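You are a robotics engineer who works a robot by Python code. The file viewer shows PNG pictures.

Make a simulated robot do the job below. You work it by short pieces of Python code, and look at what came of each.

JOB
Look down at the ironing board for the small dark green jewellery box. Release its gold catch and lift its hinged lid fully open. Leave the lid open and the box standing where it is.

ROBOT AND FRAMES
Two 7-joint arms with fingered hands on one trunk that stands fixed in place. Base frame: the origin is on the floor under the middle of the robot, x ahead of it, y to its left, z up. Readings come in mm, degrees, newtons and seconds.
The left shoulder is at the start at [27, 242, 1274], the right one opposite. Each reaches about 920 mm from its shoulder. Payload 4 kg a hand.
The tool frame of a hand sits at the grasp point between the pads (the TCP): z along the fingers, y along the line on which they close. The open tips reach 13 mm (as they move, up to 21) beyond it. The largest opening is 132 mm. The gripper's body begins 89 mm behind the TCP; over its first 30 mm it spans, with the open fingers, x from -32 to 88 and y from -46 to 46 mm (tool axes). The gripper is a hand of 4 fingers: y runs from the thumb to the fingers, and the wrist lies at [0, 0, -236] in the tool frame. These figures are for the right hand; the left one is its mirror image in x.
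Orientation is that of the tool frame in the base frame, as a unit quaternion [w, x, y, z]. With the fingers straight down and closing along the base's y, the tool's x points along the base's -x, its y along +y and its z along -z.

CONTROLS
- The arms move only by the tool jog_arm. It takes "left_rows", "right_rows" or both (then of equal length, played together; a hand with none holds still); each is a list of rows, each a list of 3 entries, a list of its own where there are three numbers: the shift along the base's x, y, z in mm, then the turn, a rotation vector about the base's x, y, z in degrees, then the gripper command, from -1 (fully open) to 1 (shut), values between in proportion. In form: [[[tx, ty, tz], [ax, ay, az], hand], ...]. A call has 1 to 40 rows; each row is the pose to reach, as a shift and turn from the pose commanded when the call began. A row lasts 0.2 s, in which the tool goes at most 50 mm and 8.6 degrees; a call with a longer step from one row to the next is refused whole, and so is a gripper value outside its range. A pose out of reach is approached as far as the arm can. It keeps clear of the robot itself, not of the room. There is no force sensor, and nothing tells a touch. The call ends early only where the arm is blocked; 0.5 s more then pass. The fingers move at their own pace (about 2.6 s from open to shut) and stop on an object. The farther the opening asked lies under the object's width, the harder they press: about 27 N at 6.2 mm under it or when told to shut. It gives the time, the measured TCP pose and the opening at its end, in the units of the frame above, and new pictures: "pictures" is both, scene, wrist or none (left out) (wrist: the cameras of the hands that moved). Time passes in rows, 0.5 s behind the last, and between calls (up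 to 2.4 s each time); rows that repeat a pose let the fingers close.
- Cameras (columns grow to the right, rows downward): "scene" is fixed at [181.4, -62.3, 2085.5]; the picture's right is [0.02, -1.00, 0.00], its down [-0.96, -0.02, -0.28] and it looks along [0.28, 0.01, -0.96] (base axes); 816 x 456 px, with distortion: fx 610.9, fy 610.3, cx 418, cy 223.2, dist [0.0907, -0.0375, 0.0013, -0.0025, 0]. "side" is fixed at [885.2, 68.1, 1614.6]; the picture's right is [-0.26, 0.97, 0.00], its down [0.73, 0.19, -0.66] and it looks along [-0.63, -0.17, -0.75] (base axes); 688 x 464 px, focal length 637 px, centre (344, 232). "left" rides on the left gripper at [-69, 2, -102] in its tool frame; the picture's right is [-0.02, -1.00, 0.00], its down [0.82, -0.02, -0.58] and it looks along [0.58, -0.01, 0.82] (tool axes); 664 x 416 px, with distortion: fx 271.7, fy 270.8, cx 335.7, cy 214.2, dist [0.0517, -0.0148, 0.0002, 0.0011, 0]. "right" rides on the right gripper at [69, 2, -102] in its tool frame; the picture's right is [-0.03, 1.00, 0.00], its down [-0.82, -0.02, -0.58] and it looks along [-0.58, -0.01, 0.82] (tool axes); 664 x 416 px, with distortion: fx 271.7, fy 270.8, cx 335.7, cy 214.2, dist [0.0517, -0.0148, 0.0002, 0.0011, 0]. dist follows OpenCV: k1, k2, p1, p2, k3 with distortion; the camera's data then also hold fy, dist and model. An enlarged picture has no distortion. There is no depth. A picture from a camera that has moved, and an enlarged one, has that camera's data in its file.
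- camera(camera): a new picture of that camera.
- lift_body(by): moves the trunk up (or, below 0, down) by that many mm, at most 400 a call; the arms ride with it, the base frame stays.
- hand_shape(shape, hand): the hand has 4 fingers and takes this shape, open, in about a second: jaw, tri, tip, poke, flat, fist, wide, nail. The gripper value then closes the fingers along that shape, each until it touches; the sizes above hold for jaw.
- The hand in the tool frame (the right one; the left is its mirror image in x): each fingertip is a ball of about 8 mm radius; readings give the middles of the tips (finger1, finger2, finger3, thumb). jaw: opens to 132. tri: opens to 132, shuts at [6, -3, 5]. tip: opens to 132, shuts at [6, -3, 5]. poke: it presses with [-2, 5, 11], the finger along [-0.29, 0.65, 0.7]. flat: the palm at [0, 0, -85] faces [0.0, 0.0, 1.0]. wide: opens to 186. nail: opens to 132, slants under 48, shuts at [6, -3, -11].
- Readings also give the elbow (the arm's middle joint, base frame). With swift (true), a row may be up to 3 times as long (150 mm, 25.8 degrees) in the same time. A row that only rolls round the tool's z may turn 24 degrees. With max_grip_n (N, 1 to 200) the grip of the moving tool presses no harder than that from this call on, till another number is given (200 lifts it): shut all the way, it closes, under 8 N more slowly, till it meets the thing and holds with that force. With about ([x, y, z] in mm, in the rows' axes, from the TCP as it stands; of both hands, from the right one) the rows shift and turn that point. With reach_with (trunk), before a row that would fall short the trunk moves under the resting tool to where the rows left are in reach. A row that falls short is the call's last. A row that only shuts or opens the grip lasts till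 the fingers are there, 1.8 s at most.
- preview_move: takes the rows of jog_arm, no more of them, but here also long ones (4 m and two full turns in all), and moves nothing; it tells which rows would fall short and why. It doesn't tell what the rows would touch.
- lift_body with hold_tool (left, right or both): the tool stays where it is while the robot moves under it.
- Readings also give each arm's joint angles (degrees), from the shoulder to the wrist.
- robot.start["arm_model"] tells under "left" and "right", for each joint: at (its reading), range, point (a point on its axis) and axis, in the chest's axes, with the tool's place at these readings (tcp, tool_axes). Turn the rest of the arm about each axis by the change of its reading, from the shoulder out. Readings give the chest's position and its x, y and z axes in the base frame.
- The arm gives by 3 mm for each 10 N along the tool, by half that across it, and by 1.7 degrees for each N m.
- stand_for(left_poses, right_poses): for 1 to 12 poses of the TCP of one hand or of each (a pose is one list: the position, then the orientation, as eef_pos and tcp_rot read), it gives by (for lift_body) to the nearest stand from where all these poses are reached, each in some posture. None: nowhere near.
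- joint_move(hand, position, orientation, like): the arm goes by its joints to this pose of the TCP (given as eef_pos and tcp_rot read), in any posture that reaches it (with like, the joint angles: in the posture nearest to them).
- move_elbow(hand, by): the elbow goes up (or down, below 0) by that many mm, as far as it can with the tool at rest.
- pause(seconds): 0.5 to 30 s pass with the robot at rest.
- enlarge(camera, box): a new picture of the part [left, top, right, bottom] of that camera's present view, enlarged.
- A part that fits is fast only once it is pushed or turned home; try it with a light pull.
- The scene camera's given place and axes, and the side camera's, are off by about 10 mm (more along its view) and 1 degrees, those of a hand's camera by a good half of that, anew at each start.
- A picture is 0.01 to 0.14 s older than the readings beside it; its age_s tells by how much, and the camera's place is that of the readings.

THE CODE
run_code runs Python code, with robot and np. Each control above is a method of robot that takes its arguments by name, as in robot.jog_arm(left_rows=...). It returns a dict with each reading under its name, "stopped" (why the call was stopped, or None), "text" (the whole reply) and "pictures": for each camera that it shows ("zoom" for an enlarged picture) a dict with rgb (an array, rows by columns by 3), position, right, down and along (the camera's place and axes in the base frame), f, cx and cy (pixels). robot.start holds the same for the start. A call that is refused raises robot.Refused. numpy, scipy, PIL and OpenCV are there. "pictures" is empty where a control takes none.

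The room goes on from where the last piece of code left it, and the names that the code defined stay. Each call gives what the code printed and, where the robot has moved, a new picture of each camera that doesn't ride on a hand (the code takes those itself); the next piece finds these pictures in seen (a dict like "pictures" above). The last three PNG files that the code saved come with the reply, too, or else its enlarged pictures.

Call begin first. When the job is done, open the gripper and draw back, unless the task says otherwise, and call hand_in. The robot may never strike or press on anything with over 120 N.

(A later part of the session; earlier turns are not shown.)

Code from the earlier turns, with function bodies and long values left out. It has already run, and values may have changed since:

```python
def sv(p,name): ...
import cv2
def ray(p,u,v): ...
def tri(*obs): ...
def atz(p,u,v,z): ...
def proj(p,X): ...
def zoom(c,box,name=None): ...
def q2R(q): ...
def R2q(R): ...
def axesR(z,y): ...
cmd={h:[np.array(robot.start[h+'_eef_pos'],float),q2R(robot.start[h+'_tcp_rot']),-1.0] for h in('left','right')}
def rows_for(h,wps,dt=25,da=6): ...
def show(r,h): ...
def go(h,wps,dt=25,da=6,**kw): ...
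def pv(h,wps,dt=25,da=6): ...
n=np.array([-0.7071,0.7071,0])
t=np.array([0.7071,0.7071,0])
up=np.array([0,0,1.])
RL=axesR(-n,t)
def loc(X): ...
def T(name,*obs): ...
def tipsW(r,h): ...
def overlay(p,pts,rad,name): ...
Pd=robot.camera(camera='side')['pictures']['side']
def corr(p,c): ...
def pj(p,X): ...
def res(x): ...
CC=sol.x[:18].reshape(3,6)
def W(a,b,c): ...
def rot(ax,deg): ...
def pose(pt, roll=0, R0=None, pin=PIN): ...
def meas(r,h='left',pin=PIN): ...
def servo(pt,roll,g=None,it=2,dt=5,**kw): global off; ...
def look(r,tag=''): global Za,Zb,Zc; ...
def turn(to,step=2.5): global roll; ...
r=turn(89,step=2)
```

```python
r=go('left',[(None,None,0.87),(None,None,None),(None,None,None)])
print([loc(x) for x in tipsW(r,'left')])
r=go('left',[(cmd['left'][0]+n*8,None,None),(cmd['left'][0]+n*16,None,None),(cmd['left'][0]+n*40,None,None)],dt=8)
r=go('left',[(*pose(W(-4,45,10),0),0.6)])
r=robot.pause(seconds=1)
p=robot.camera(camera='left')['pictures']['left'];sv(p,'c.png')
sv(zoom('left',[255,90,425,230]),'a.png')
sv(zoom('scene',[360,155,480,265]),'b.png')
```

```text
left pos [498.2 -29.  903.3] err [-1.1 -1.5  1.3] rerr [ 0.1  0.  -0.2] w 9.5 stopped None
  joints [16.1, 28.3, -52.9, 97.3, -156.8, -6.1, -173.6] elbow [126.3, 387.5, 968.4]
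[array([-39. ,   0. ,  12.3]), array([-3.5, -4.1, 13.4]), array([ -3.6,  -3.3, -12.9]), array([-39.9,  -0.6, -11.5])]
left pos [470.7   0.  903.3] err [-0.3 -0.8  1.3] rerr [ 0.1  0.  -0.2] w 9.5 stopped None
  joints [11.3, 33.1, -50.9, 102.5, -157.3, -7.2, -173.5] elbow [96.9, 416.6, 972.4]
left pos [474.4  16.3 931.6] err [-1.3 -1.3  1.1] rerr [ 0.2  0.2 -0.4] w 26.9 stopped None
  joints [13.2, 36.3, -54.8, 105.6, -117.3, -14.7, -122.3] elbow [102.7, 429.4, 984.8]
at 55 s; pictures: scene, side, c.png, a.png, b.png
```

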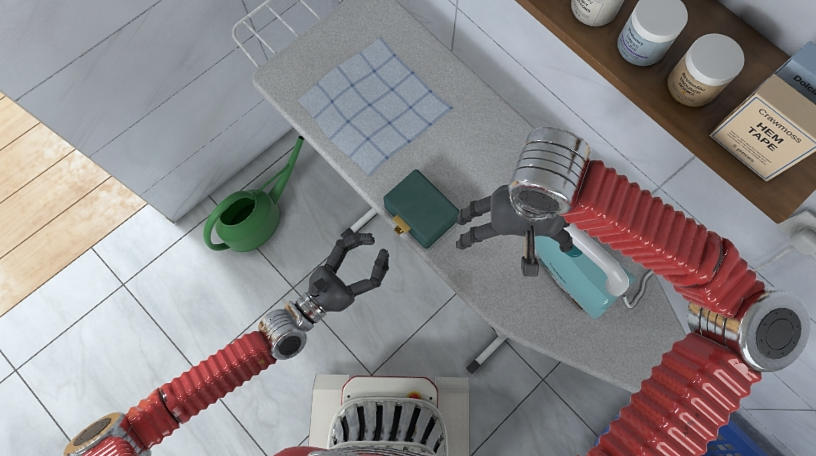

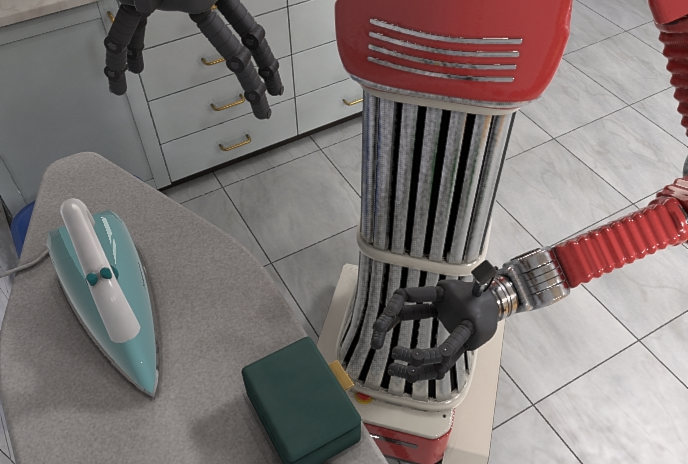

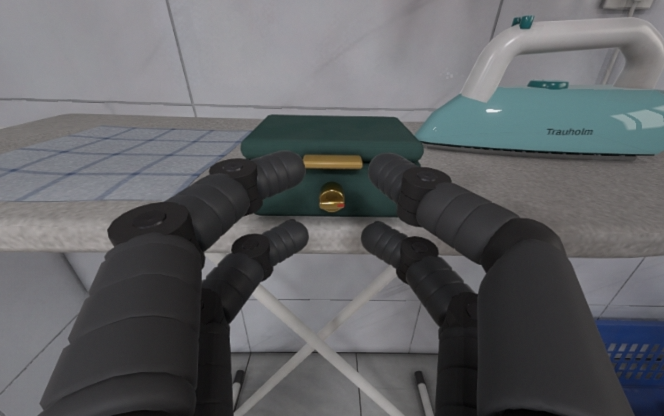

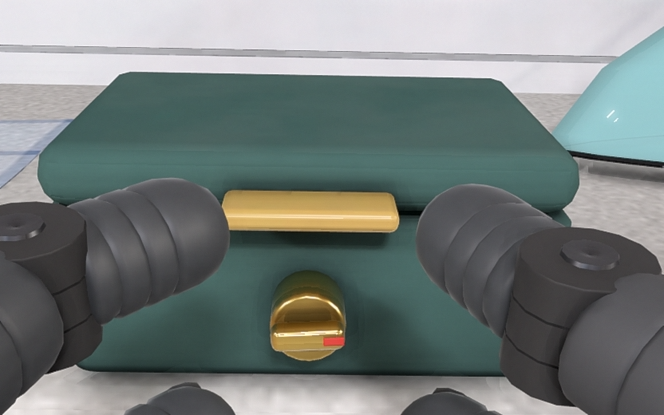

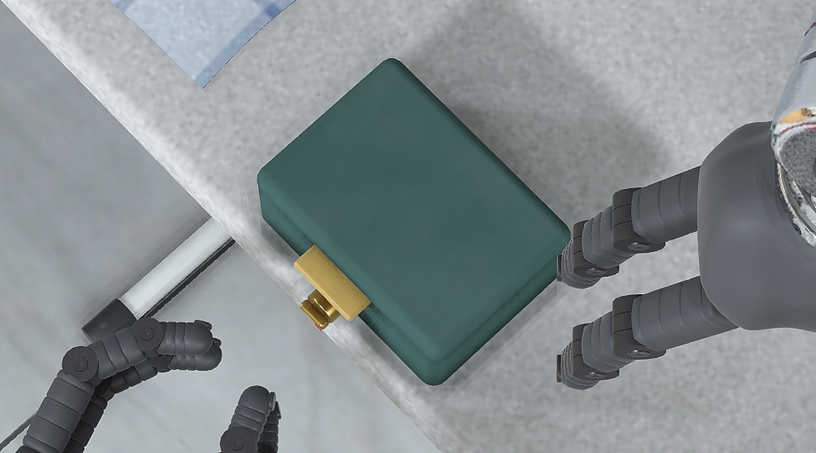

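```python
RH=rot(-n,-90)*RL
print(RH.as_matrix().round(2))
HK=np.array([0,41,5.])
def hookm(r): return tipsW(r,'left')[:2].mean(0)
pv('left',[(W(-4,50,15)-RH.apply(HK),RH,0.0),(W(-4,-18,13)-RH.apply(HK),RH,0.0),(W(-4,-45,85)-RH.apply(HK),RH,0.0),(W(-4,-110,115)-RH.apply(HK),RH,0.0),(W(-4,-170,105)-RH.apply(HK),RH,0.0)])
r=go('left',[(W(-4,55,15)-RH.apply(HK),RH,0.0)])
r=go('left',[(W(-4,15,13)-RH.apply(HK),RH,0.0),(None,None,None)],dt=10)
print([loc(x) for x in tipsW(r,'left')])
p=robot.camera(camera='left')['pictures']['left'];sv(p,'a.png')
sv(zoom('scene',[345,185,440,270]),'b.png')
```

```text
[[-0.71  0.    0.71]
 [-0.71  0.   -0.71]
 [-0.   -1.    0.  ]]
29 every row is in reach
left fingertips at the last pose, as now bent (base frame): [[645.0, -127.0, 1029.0], [619.0, -153.0, 1029.0], [619.0, -153.0, 1071.0], [645.0, -127.0, 1071.0]]
left pos [470.   22.7 960. ] err [ 0.3 -0.9  1. ] rerr [-0.1 -0.1  0. ] w 65.0 stopped None
  joints [11.1, 38.3, -50.0, 114.7, -62.0, -8.7, -86.7] elbow [94.3, 444.0, 988.8]
left pos [497.8  -5.3 958.1] err [-0.2 -0.6  1.1] rerr [-0.  -0.2  0. ] w 65.0 stopped None
  joints [18.1, 34.2, -54.9, 109.3, -59.1, -10.6, -88.3] elbow [132.3, 420.8, 986.8]
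[array([13.3, 14.5, 15.2]), array([-22.5,  14.9,  13.6]), array([-22.7,  14.2,  95.2]), array([13.7, 14.6, 95.4])]
at 60 s; pictures: scene, side, a.png, b.png
```

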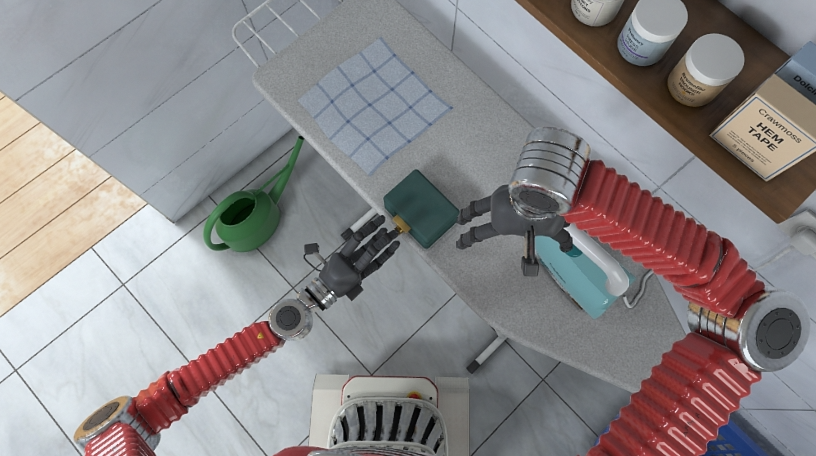

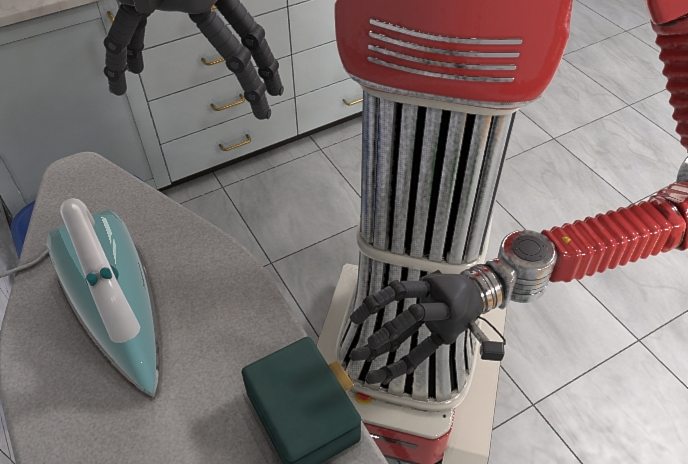

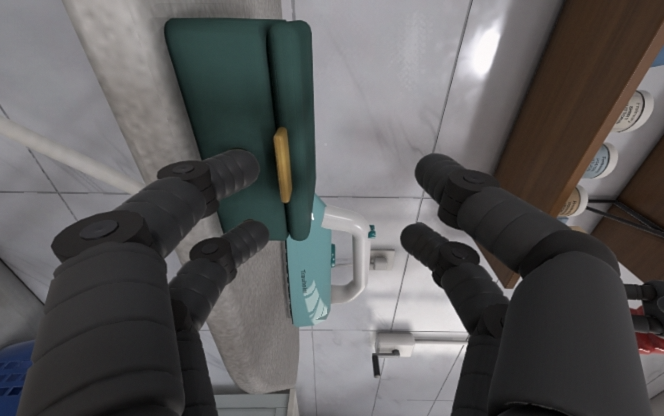

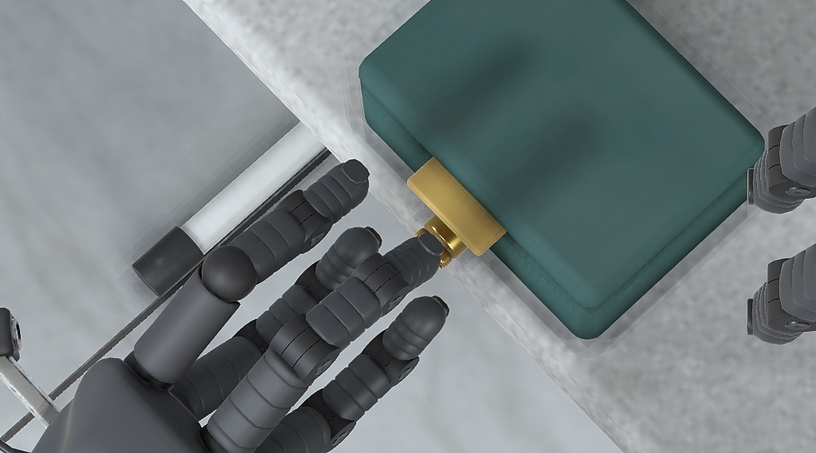

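```python
def pitch(a):
    R=rot(t,a)*RH
    assert R.apply([0,0,1])[2]<=1e-6
    return R
R15=pitch(15)
off2=np.array([0,0,-1.])
def hook(pts,R,dt=6): 
    Rs=R if isinstance(R,list) else [R]*len(pts)
    r=go('left',[(p+off2-Q.apply(HK),Q,0.0) for p,Q in zip(pts,Rs)]+[(None,None,None)],dt=dt,da=4)
    print([loc(x) for x in tipsW(r,'left')[:2]]);return r
r=hook([W(-4,8,13.5)],R15)
off2=off2+(W(-4,8,13.5)-hookm(r))*0.7
r=hook([W(-4,-17,13.5)],R15,dt=4)
def look2():
    p=robot.camera(camera='left')['pictures']['left'];sv(p,'a.png')
    sv(zoom('scene',[355,150,485,265]),'b.png')
    sv(zoom('side',[200,290,420,464]),'c.png')
look2();sv(zoom('left',[170,70,370,290]),'a.png')
```

```text
left pos [510.2 -19.  957.9] err [-0.4 -1.7  1.5] rerr [-0.2 -0.2 -0.1] w 65.1 stopped None
  joints [47.6, 40.3, -83.3, 114.4, -20.9, -29.9, -103.1] elbow [240.3, 447.8, 1076.2]
[array([12.3,  6.5, 15. ]), array([-23.5,   7.3,  13.6])]
left pos [527.7 -34.4 956.6] err [-0.8 -0.8  0.8] rerr [-0.1 -0.  -0.2] w 65.1 stopped None
  joints [49.6, 37.0, -83.8, 110.3, -19.2, -29.2, -103.3] elbow [254.7, 427.0, 1076.0]
[array([ 13.7, -16.7,  13.7]), array([-22.1, -15.8,  12.3])]
at 63 s; pictures: scene, side, b.png, c.png, a.png
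```

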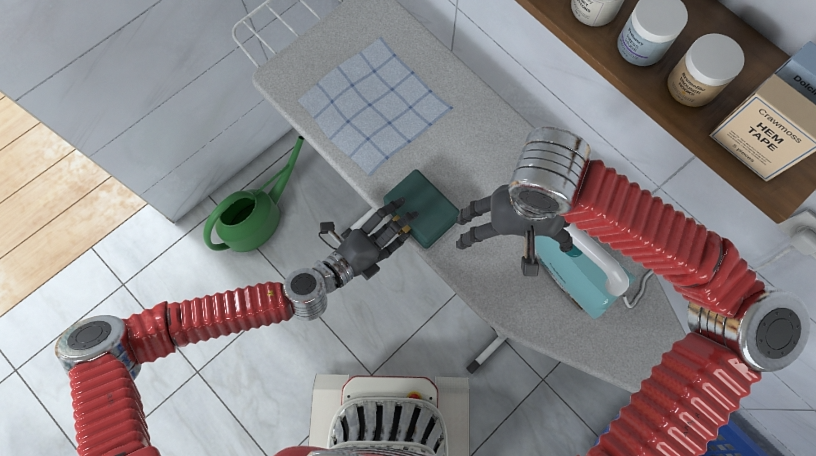

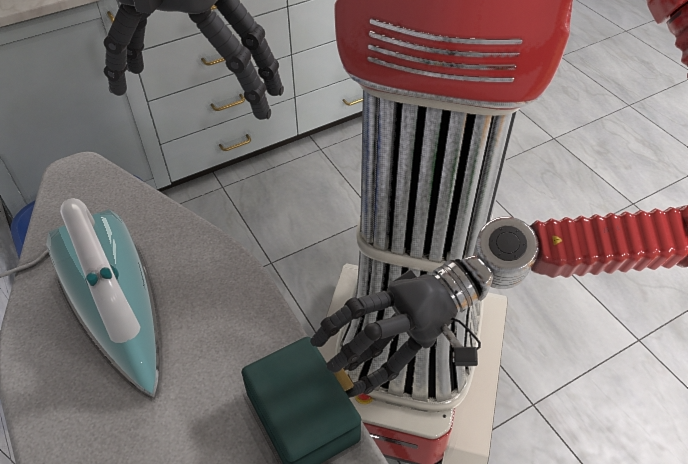

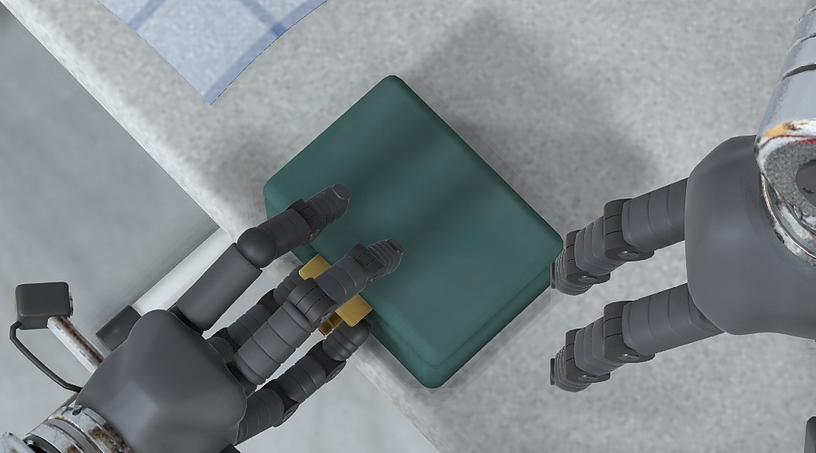

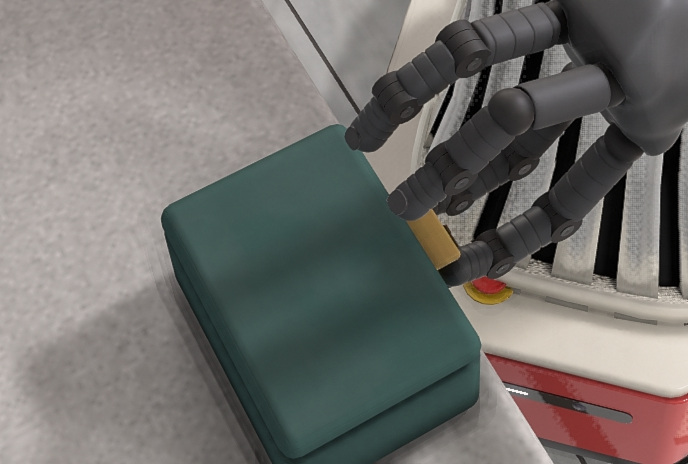

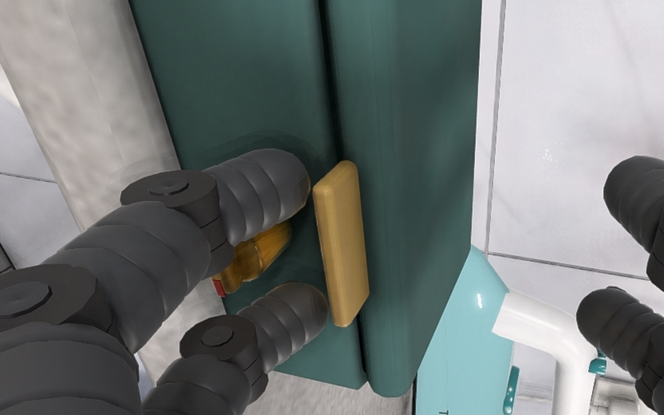

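```python
r=hook([W(-4,-18.5,14),W(-4,-18.5,26)],R15,dt=2)
look2();sv(zoom('left',[130,40,370,290]),'a.png')
```

```text
left pos [529.4 -35.6 968.4] err [-0.2 -0.9  0.1] rerr [-0.1 -0.  -0.2] w 65.8 stopped None
  joints [51.5, 37.2, -84.4, 111.7, -17.1, -30.5, -104.0] elbow [259.7, 429.8, 1084.3]
[array([ 14.4, -18.4,  24.1]), array([-21.7, -17.9,  24.1])]
at 64 s; pictures: scene, side, b.png, c.png, a.png
```

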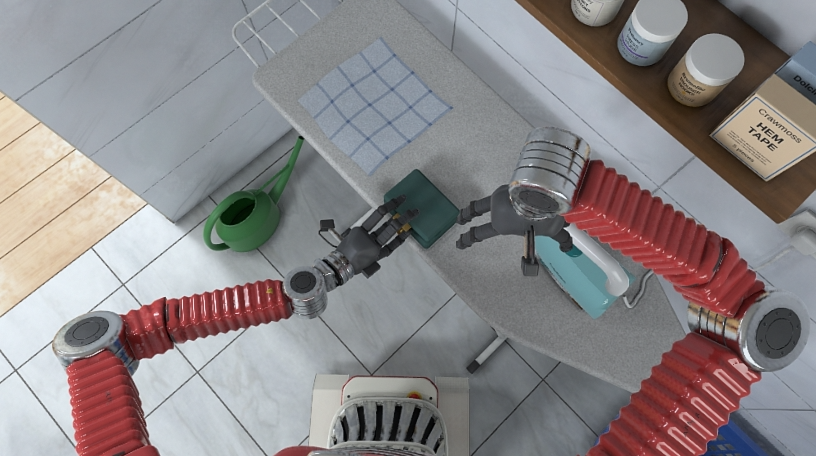

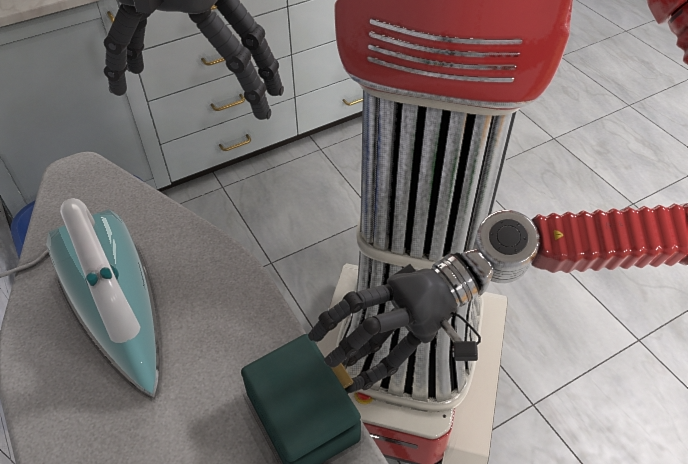

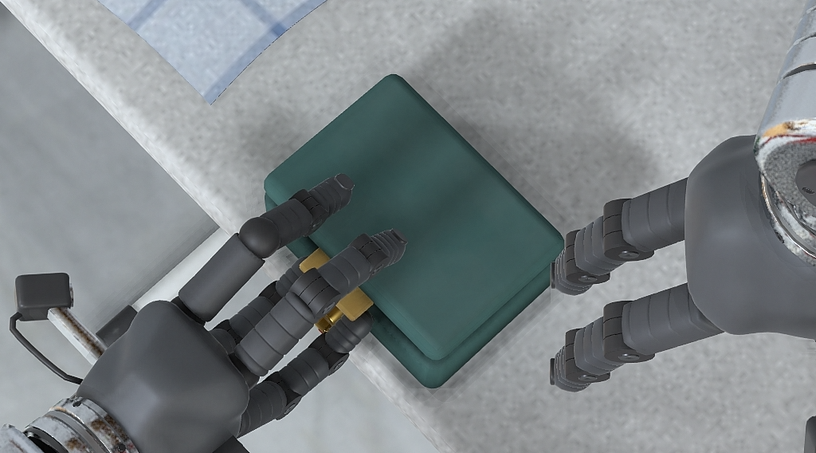

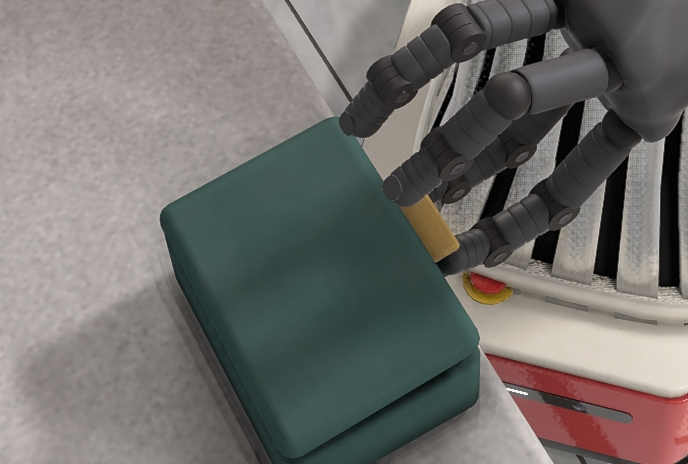

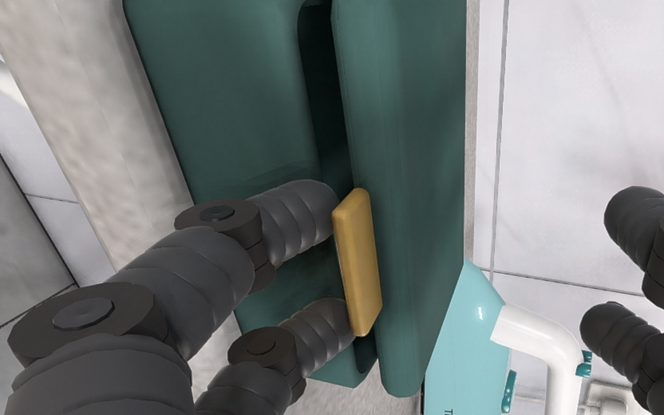

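```python
Hn,Hz=-120,20
def arc(psi,rad): return W(-4,Hn+rad*np.cos(np.radians(psi)),Hz+rad*np.sin(np.radians(psi)))
ps=np.arange(6,39,2.5)
r=hook([arc(a,np.interp(a,[4,20],[101,98])) for a in ps],R15,dt=8)
look2()
```

```text
left pos [ 546.3  -53.2 1023.4] err [-0.8 -1.   0.1] rerr [-0.1  0.  -0.1] w 65.8 stopped None
  joints [61.0, 35.3, -86.5, 113.5, -6.7, -34.5, -106.4] elbow [293.7, 423.3, 1118.6]
[array([ 13.9, -42.7,  79.2]), array([-22.2, -42.2,  79.1])]
at 68 s; pictures: scene, side, a.png, b.png, c.png
```

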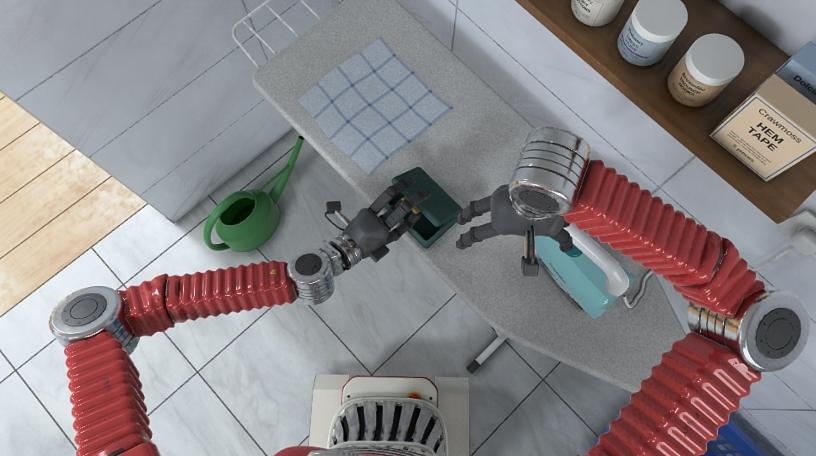

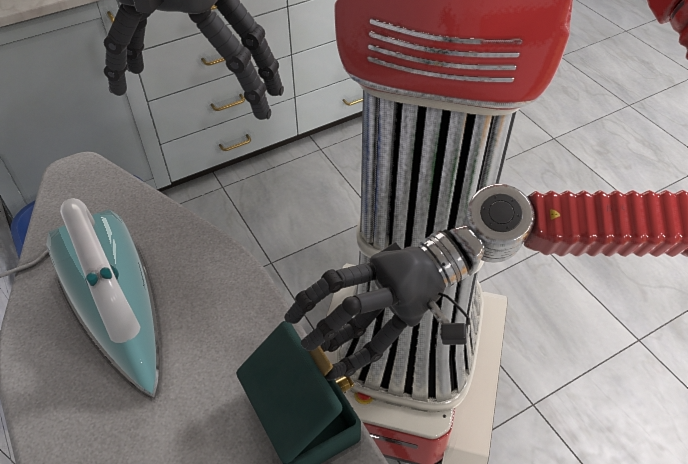

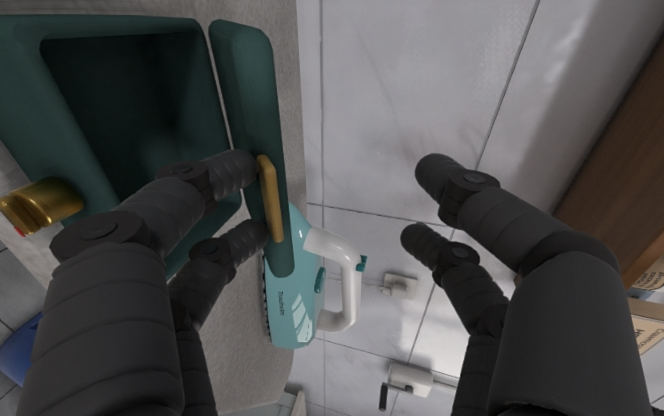

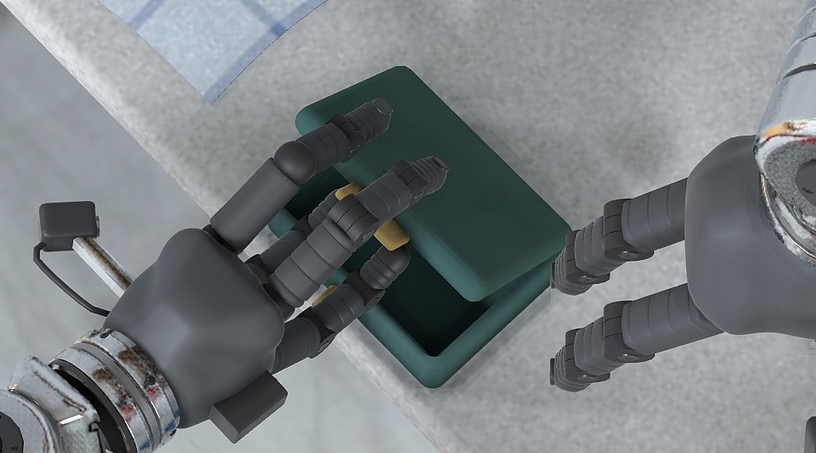

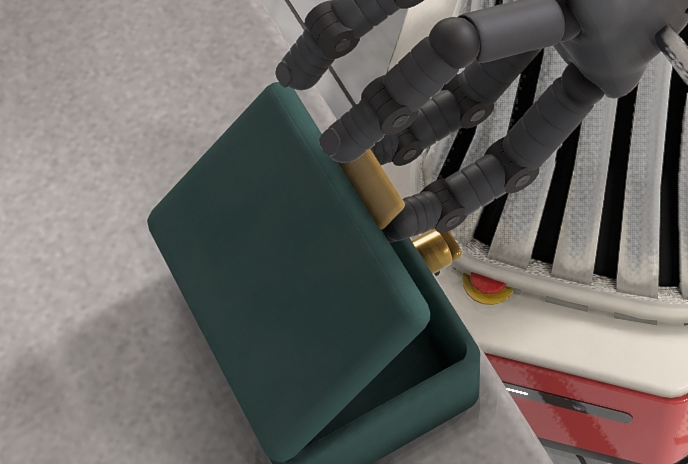

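```python
ps=np.arange(41,77,2.5)
r=hook([arc(a,np.interp(a,[40,70],[98,96])) for a in ps],R15,dt=8)
look2()
```

```text
left pos [ 584.8  -90.6 1055.1] err [-0.1 -0.6 -0.4] rerr [-0.1  0.  -0.1] w 65.7 stopped None
  joints [68.0, 28.4, -87.5, 106.2, 0.5, -34.4, -107.6] elbow [326.7, 384.4, 1147.2]
[array([ 14.7, -96.4, 110.9]), array([-21.4, -95.9, 110.8])]
at 71 s; pictures: scene, side, a.png, b.png, c.png
```

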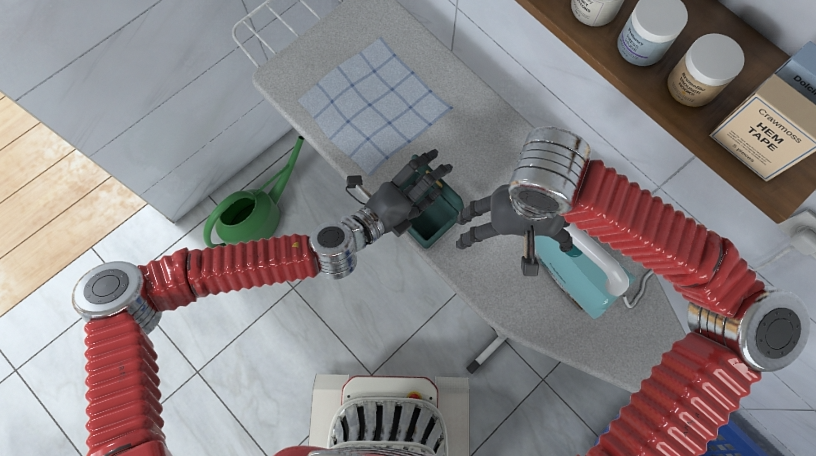

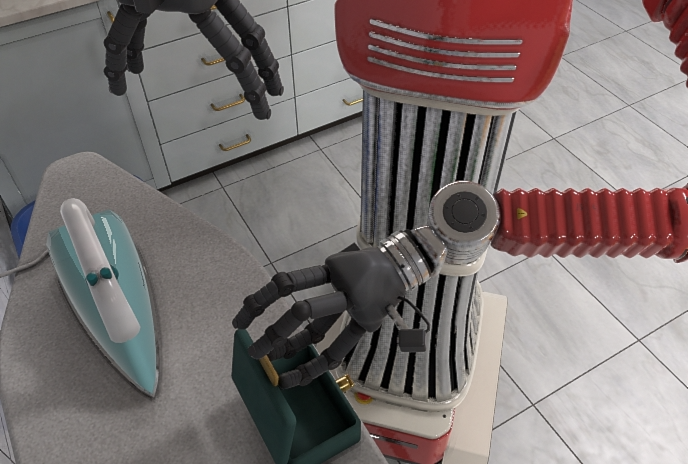

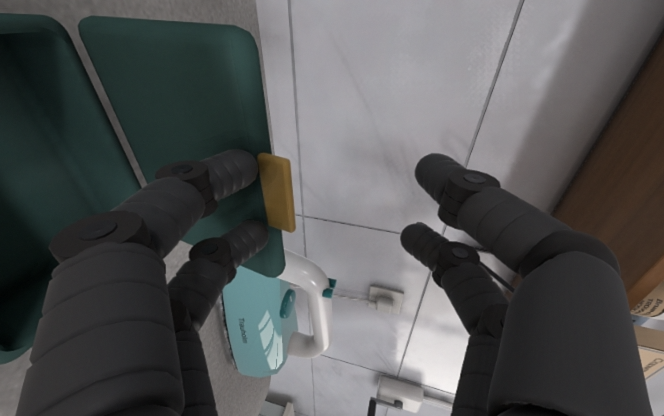

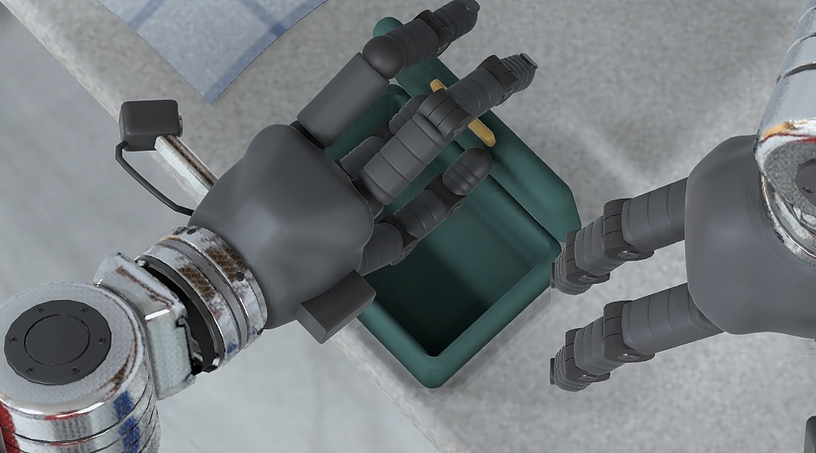

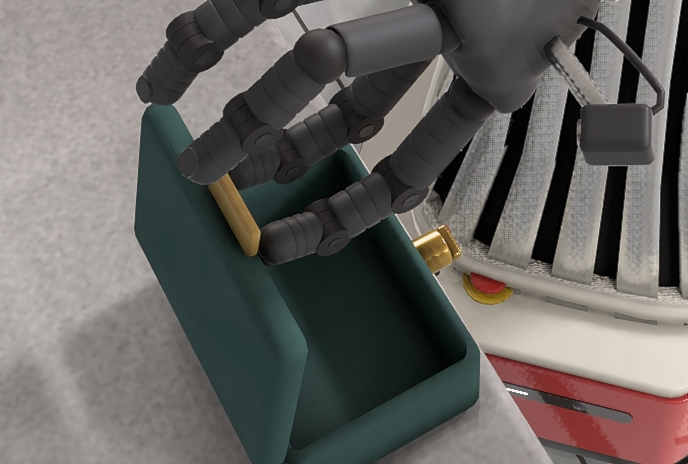

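```python
ps=np.arange(78,93,2)
r=hook([arc(a,95) for a in ps],R15,dt=8);r=robot.pause(seconds=1)
look2()
```

```text
left pos [ 603.8 -108.8 1056.2] err [ 0.1 -0.  -1.1] rerr [-0.1  0.  -0.1] w 65.7 stopped None
  joints [69.5, 24.7, -87.8, 100.9, 1.8, -32.9, -107.8] elbow [335.7, 362.1, 1146.0]
[array([  15.2, -122.7,  112. ]), array([ -20.9, -122.2,  111.9])]
at 74 s; pictures: scene, side, a.png, b.png, c.png
```

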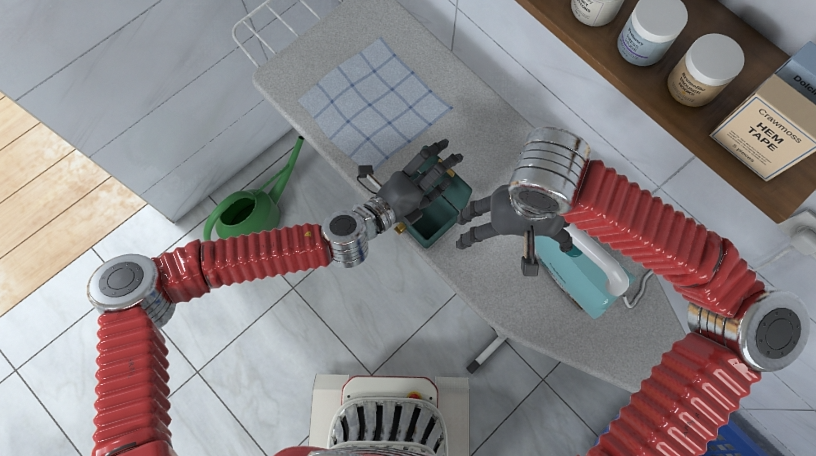

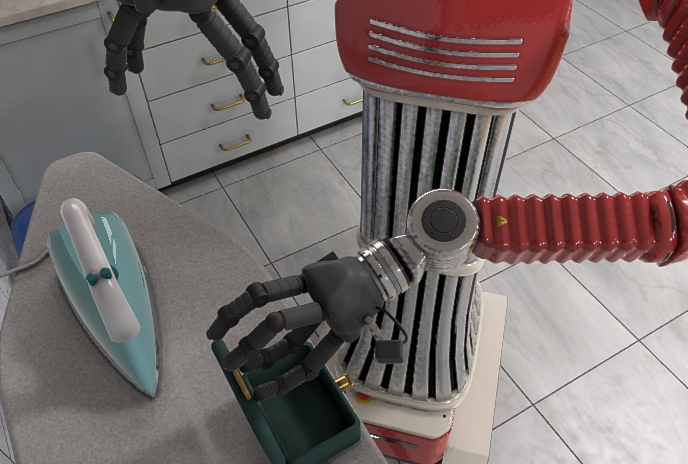

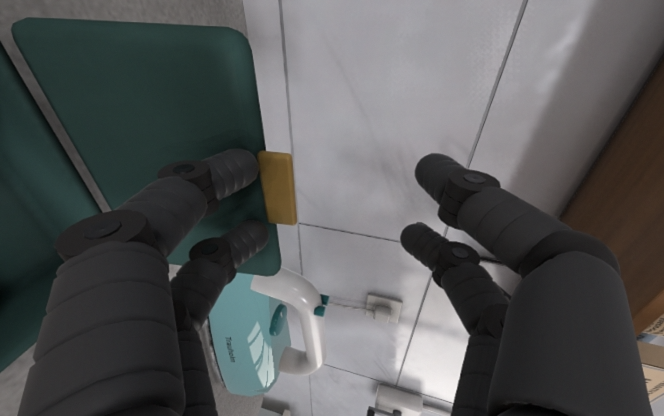

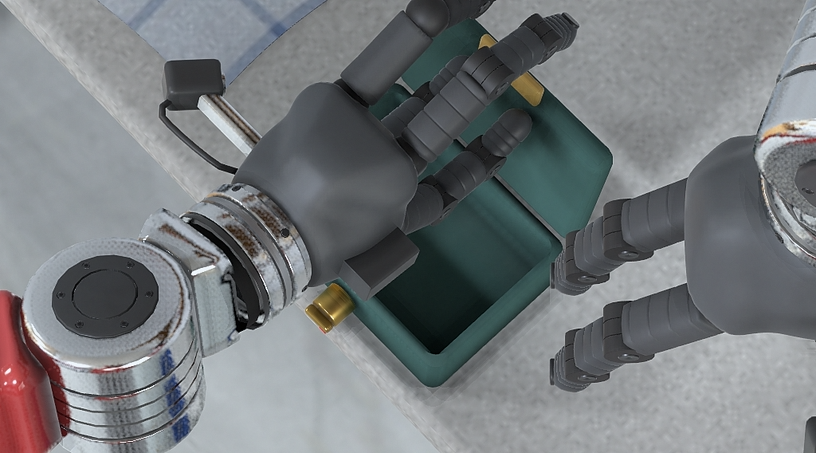

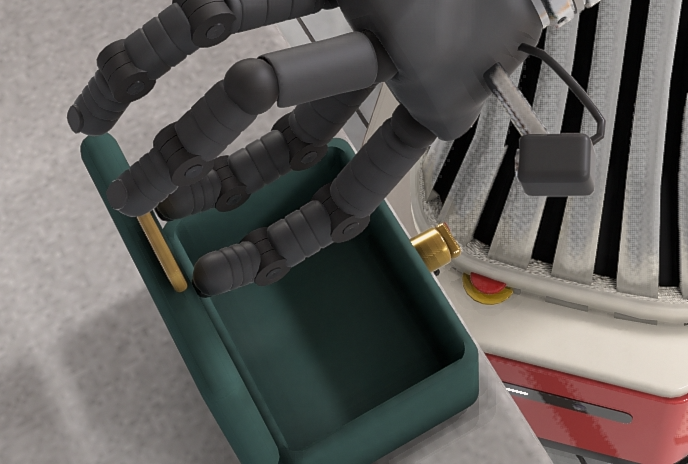

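```python
def knobpx():
    p=zoom('side',[325,365,365,400]);a=p['rgb'].astype(float)
    m=(a[...,0]>a[...,2]+45)&(a[...,1]>a[...,2]+25)&(a[...,1]>0.55*a[...,0])
    k,lab,st,cen=cv2.connectedComponentsWithStats(m.astype(np.uint8));i=1+np.argmax(st[1:,4])
    return cen[i],st[i],p
def corner():
    return zoom('side',[325,410,375,460])
def shift(p,q):
    a=cv2.GaussianBlur(p['rgb'].astype(np.float32),(0,0),2);b=cv2.GaussianBlur(q['rgb'].astype(np.float32),(0,0),2)
    H,Wd=a.shape[:2];m=70
    res=cv2.matchTemplate(b,a[m:H-m,m:Wd-m],cv2.TM_CCOEFF_NORMED);_,mx,_,l=cv2.minMaxLoc(res)
    return (np.array(l)-m)*800/p['f'],round(mx,3)
c0=corner();k0=knobpx();print(k0[:2],k0[2]['f'])
psi=92
while psi<112:
    psi+=2.5
    r=hook([arc(psi,95)],R15,dt=2.2)
    c=corner();s,q=shift(c0,c);k=knobpx()
    print('psi',psi,'corner shift mm',s.round(2),q,'knob',((k[0]-k0[0])*800/k[2]['f']).round(2),k[1])
    if np.linalg.norm(s)>0.6: break
look2()
```

```text
(array([343.41071592, 235.08615479]), array([  208,   116,   255,   243, 32755], dtype=int32)) 8450.3
left pos [ 606.9 -111.6 1057.5] err [0.3 0.1 0.5] rerr [-0.1  0.  -0.1] w 65.4 stopped None
  joints [69.7, 24.1, -87.8, 100.0, 2.1, -32.6, -107.9] elbow [339.9, 359.8, 1148.7]
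[array([  15.7, -126.9,  114.1]), array([ -20.6, -126.4,  113.2])]
psi 94.5 corner shift mm [-0.41 -0.27] 0.996 knob [-0.82 -0.8 ] [  197   105   260   248 33912]
left pos [ 607.7 -114.7 1057.4] err [-1.8 -0.1  0.8] rerr [-0.1  0.  -0.1] w 65.4 stopped None
  joints [69.8, 23.6, -87.9, 99.2, 2.2, -32.3, -107.9] elbow [339.0, 356.1, 1148.3]
[array([  14. , -129.7,  114. ]), array([ -22.3, -129.1,  113.1])]
psi 97.0 corner shift mm [-0.81 -0.41] 0.988 knob [-1.82 -1.63] [  184    94   265   253 35419]
at 75 s; pictures: scene, side, a.png, b.png, c.png
```

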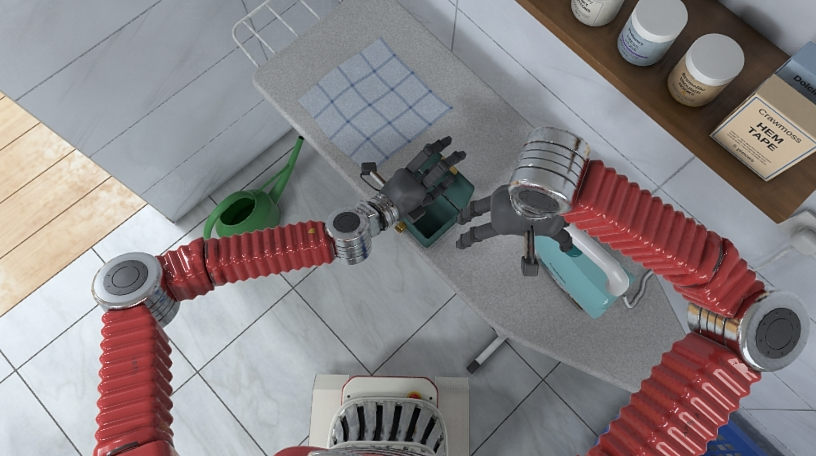

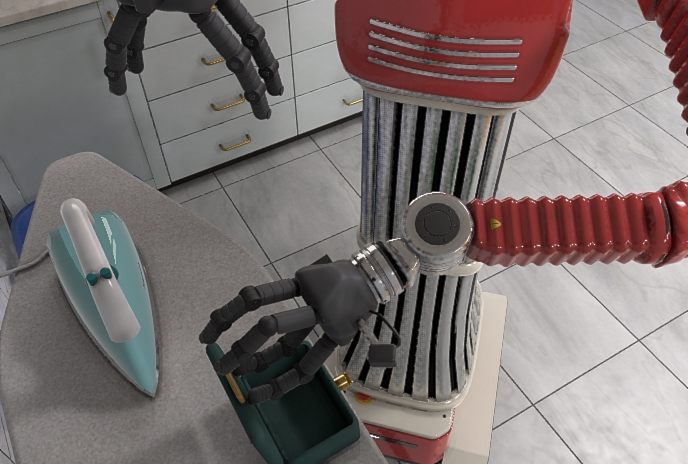

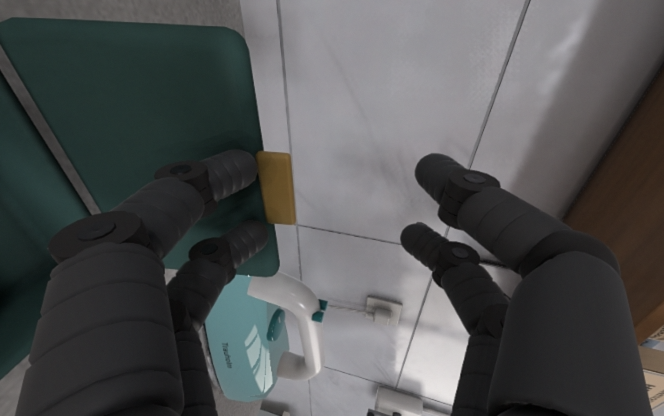

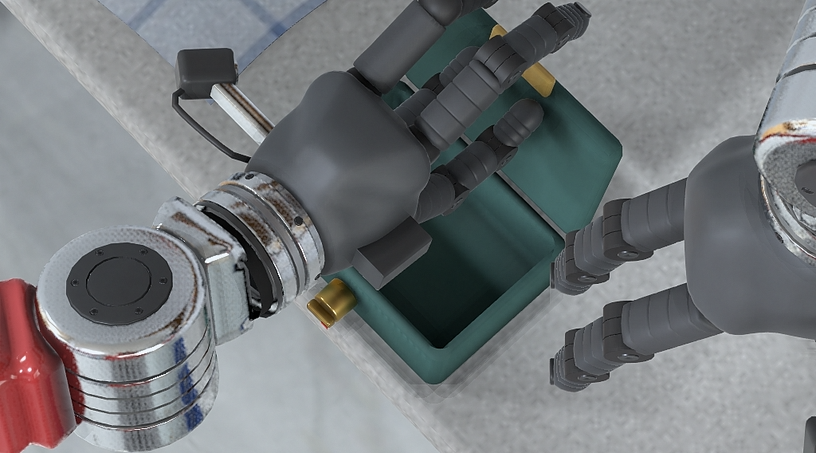

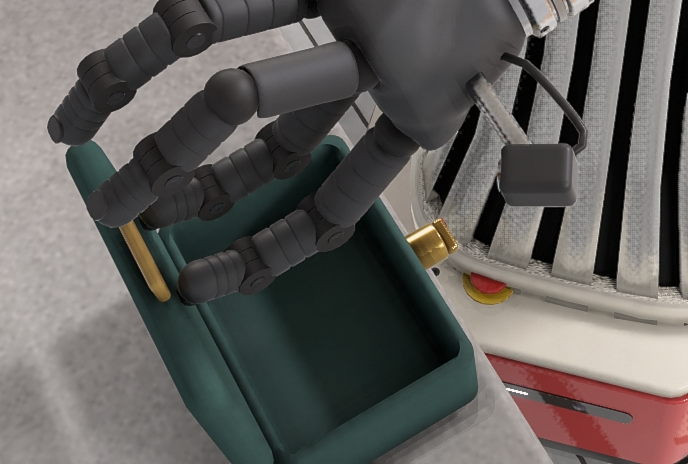

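```python
r=hook([arc(a,95) for a in np.arange(96,85,-1)],R15,dt=8);r=robot.pause(seconds=1)
c=corner();print(shift(c0,c),((knobpx()[0]-k0[0])*800/k0[2]['f']).round(2))
r=hook([W(-4,-60,120),W(-4,10,110)],R15,dt=15)
r=robot.pause(seconds=1)
M1=robot.camera(camera='left')['pictures']['left'];sv(M1,'a.png')
Ms=zoom('scene',[365,140,495,260],'b.png');Md=zoom('side',[180,300,400,464],'c.png')
```

```text
left pos [ 597.2 -103.  1058. ] err [ 0.5 -1.2  0.9] rerr [-0.3 -0.1 -0.1] w 65.5 stopped None
  joints [69.1, 26.1, -87.7, 102.9, 1.4, -33.5, -107.6] elbow [335.8, 369.7, 1146.1]
[array([  14.8, -114.1,  114.5]), array([ -21.5, -113.6,  113.7])]
(array([0.27048959, 0.13524479]), 0.997) [0.61 0.76]
left pos [ 508.2  -15.2 1053.4] err [-1.2 -0.7  1.1] rerr [-0.3 -0.1 -0.1] w 65.5 stopped None
  joints [62.8, 43.7, -87.3, 125.0, -5.4, -37.8, -105.9] elbow [271.6, 463.0, 1140.3]
[array([ 14. ,  10.9, 109.9]), array([-22.3,  11.4, 109.1])]
at 82 s; pictures: scene, side, a.png, b.png, c.png
```

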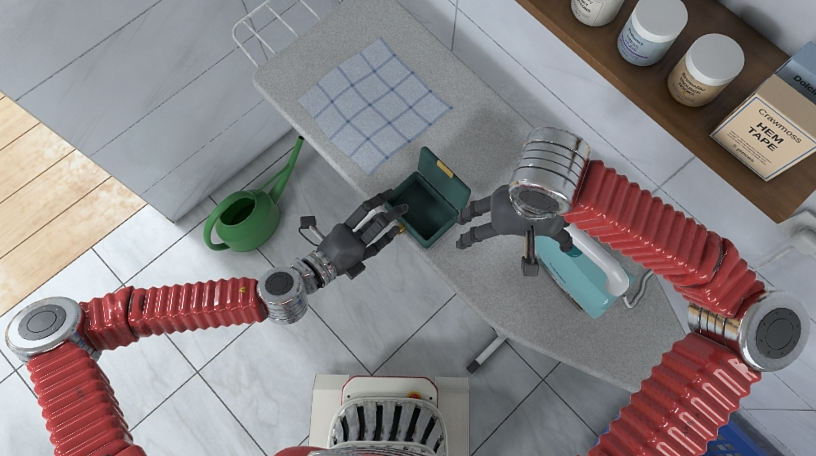

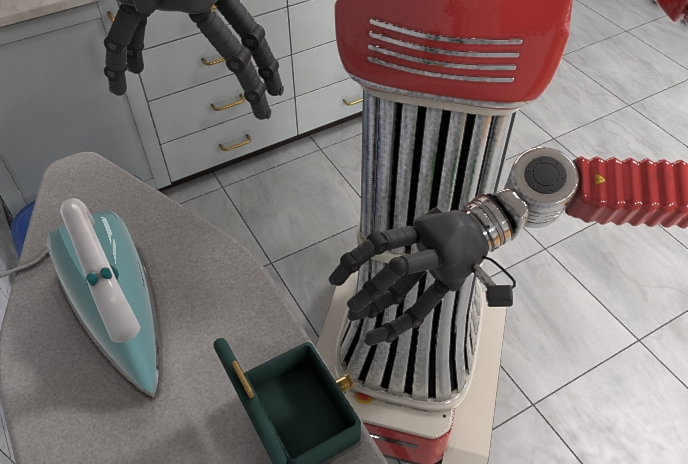

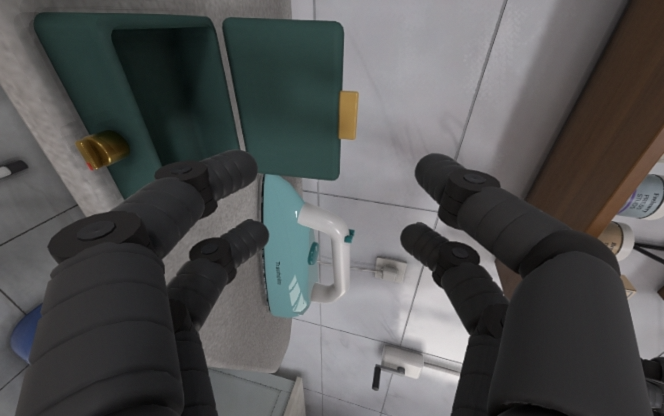

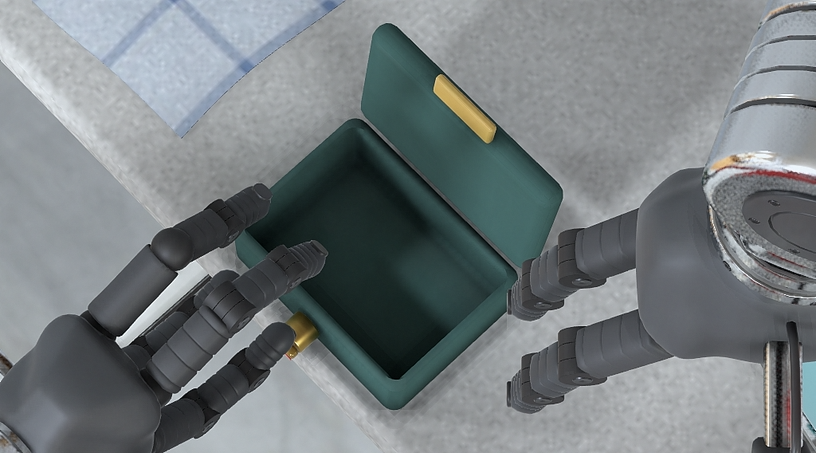

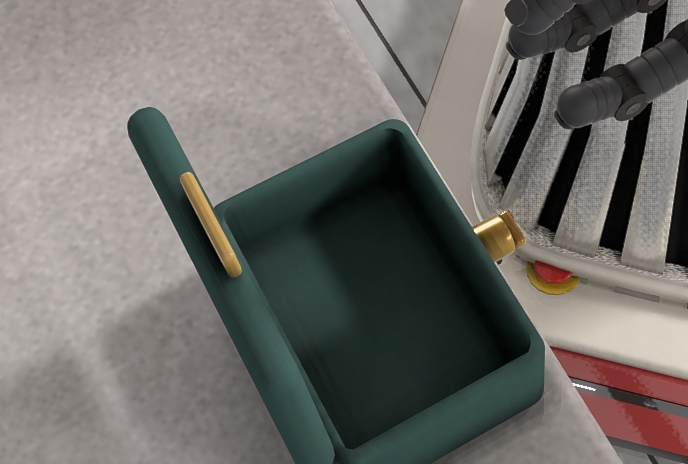

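```python
Ml=zoom('left',[20,0,380,200],'a.png')
cs=lambda p:corr(p,CC[1]); cd=lambda p:corr(p,CC[2]); cl=lambda p:corr(p,CC[0])
a=T('lip L tip',(cs(Ms),437,77),(cd(Md),236,272),(cl(M1),356,93))
b=T('lip R tip',(cs(Ms),494,129),(cd(Md),187,177),(cl(M1),354,138))
print({k:v for k,v in Ml.items() if k!='rgb'})
Ms2=zoom('scene',[410,140,480,215],'b.png')
Rr=robot.camera(camera='right')['pictures']['right'];sv(Rr,'c.png')
```

```text
lip L tip [ 623.6  -99.7 1032.1] t,n,z [  17.6 -136.   129.1] [2.8, 4.3, 3.4]
lip R tip [ 595.8 -128.1 1033.9] t,n,z [ -22.1 -136.4  130.9] [2.5, 1.7, 1.8]
{'position': array([ 489. ,  103.7, 1078. ]), 'right': array([ 0.1991, -0.1646,  0.966 ]), 'down': array([-0.9687, -0.1816,  0.1687]), 'along': array([ 0.1477, -0.9695, -0.1955]), 'f': 517.8, 'cx': 579.5, 'cy': 400.0, 'age_s': 0.026}
at 82 s; pictures: a.png, b.png, c.png
```

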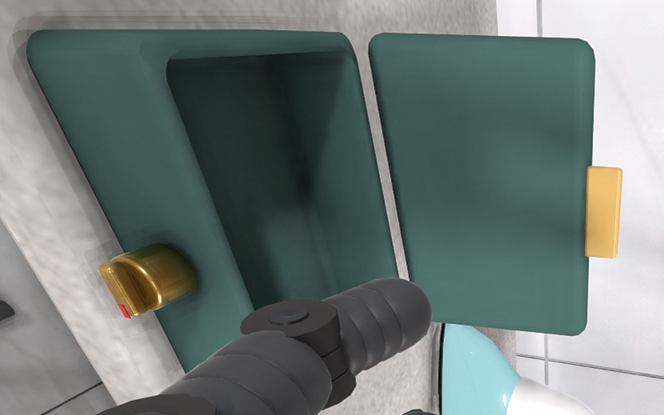

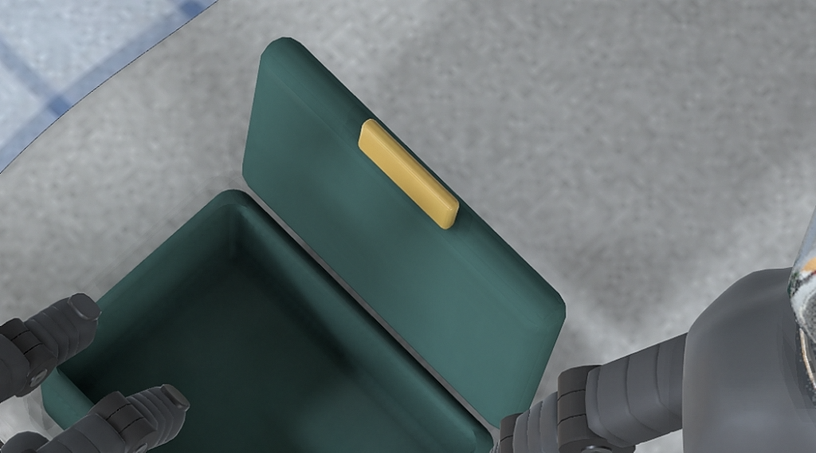

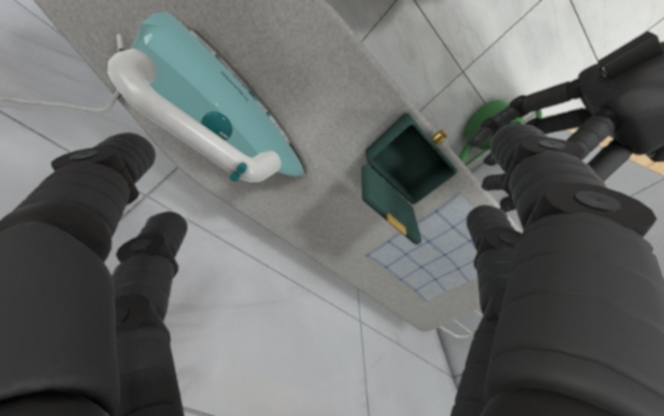

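```python
print('iron nose',loc(atz(cd(Pd),156,396,886)),'iron left',loc(atz(cd(Pd),158,320,890)),loc(atz(cd(Pd),122,215,900)))
print('rim corners',loc(atz(cs(Ms),394,389,923)),loc(atz(cs(Ms),512,272,923)),loc(atz(cd(Md),538,348,923)),loc(atz(cd(Md),396,124,923)))
r=hook([W(15,30,105)],R15,dt=15)
RR=axesR(t-up,t+up)
TH=np.array([0,-6,5.])   # middle of the two lower tips, shut
wp=[(W(-110,-55,150)-RR.apply(TH),RR,0.95),(W(-66,-57,60)-RR.apply(TH),RR,0.95)]
pv('right',wp)
```

```text
iron nose [-114.7 -225.1  -17. ] iron left [-220.  -185.8  -13. ] [-427.3 -170.6   -3. ]
rim corners [-65.  -29.8  20. ] [ -62.3 -119.6   20. ] [ 57.6 -32.2  20. ] [-65.1 -33.2  20. ]
left pos [ 508.5   10.8 1046.9] err [-0.2 -2.3 -0.4] rerr [-0.3 -0.1 -0.3] w 65.5 stopped None
  joints [61.9, 48.2, -86.9, 125.7, -6.3, -33.9, -105.3] elbow [252.6, 485.9, 1145.7]
[array([ 32.6,  29. , 103.4]), array([ -3.7,  29.7, 102.6])]
16 every row is in reach
right fingertips at the last pose, as now bent (base frame): [[534.0, -51.0, 1021.0], [559.0, -76.0, 1021.0], [486.0, -150.0, 917.0], [460.0, -125.0, 917.0]]
at 83 s; pictures: scene, side
```

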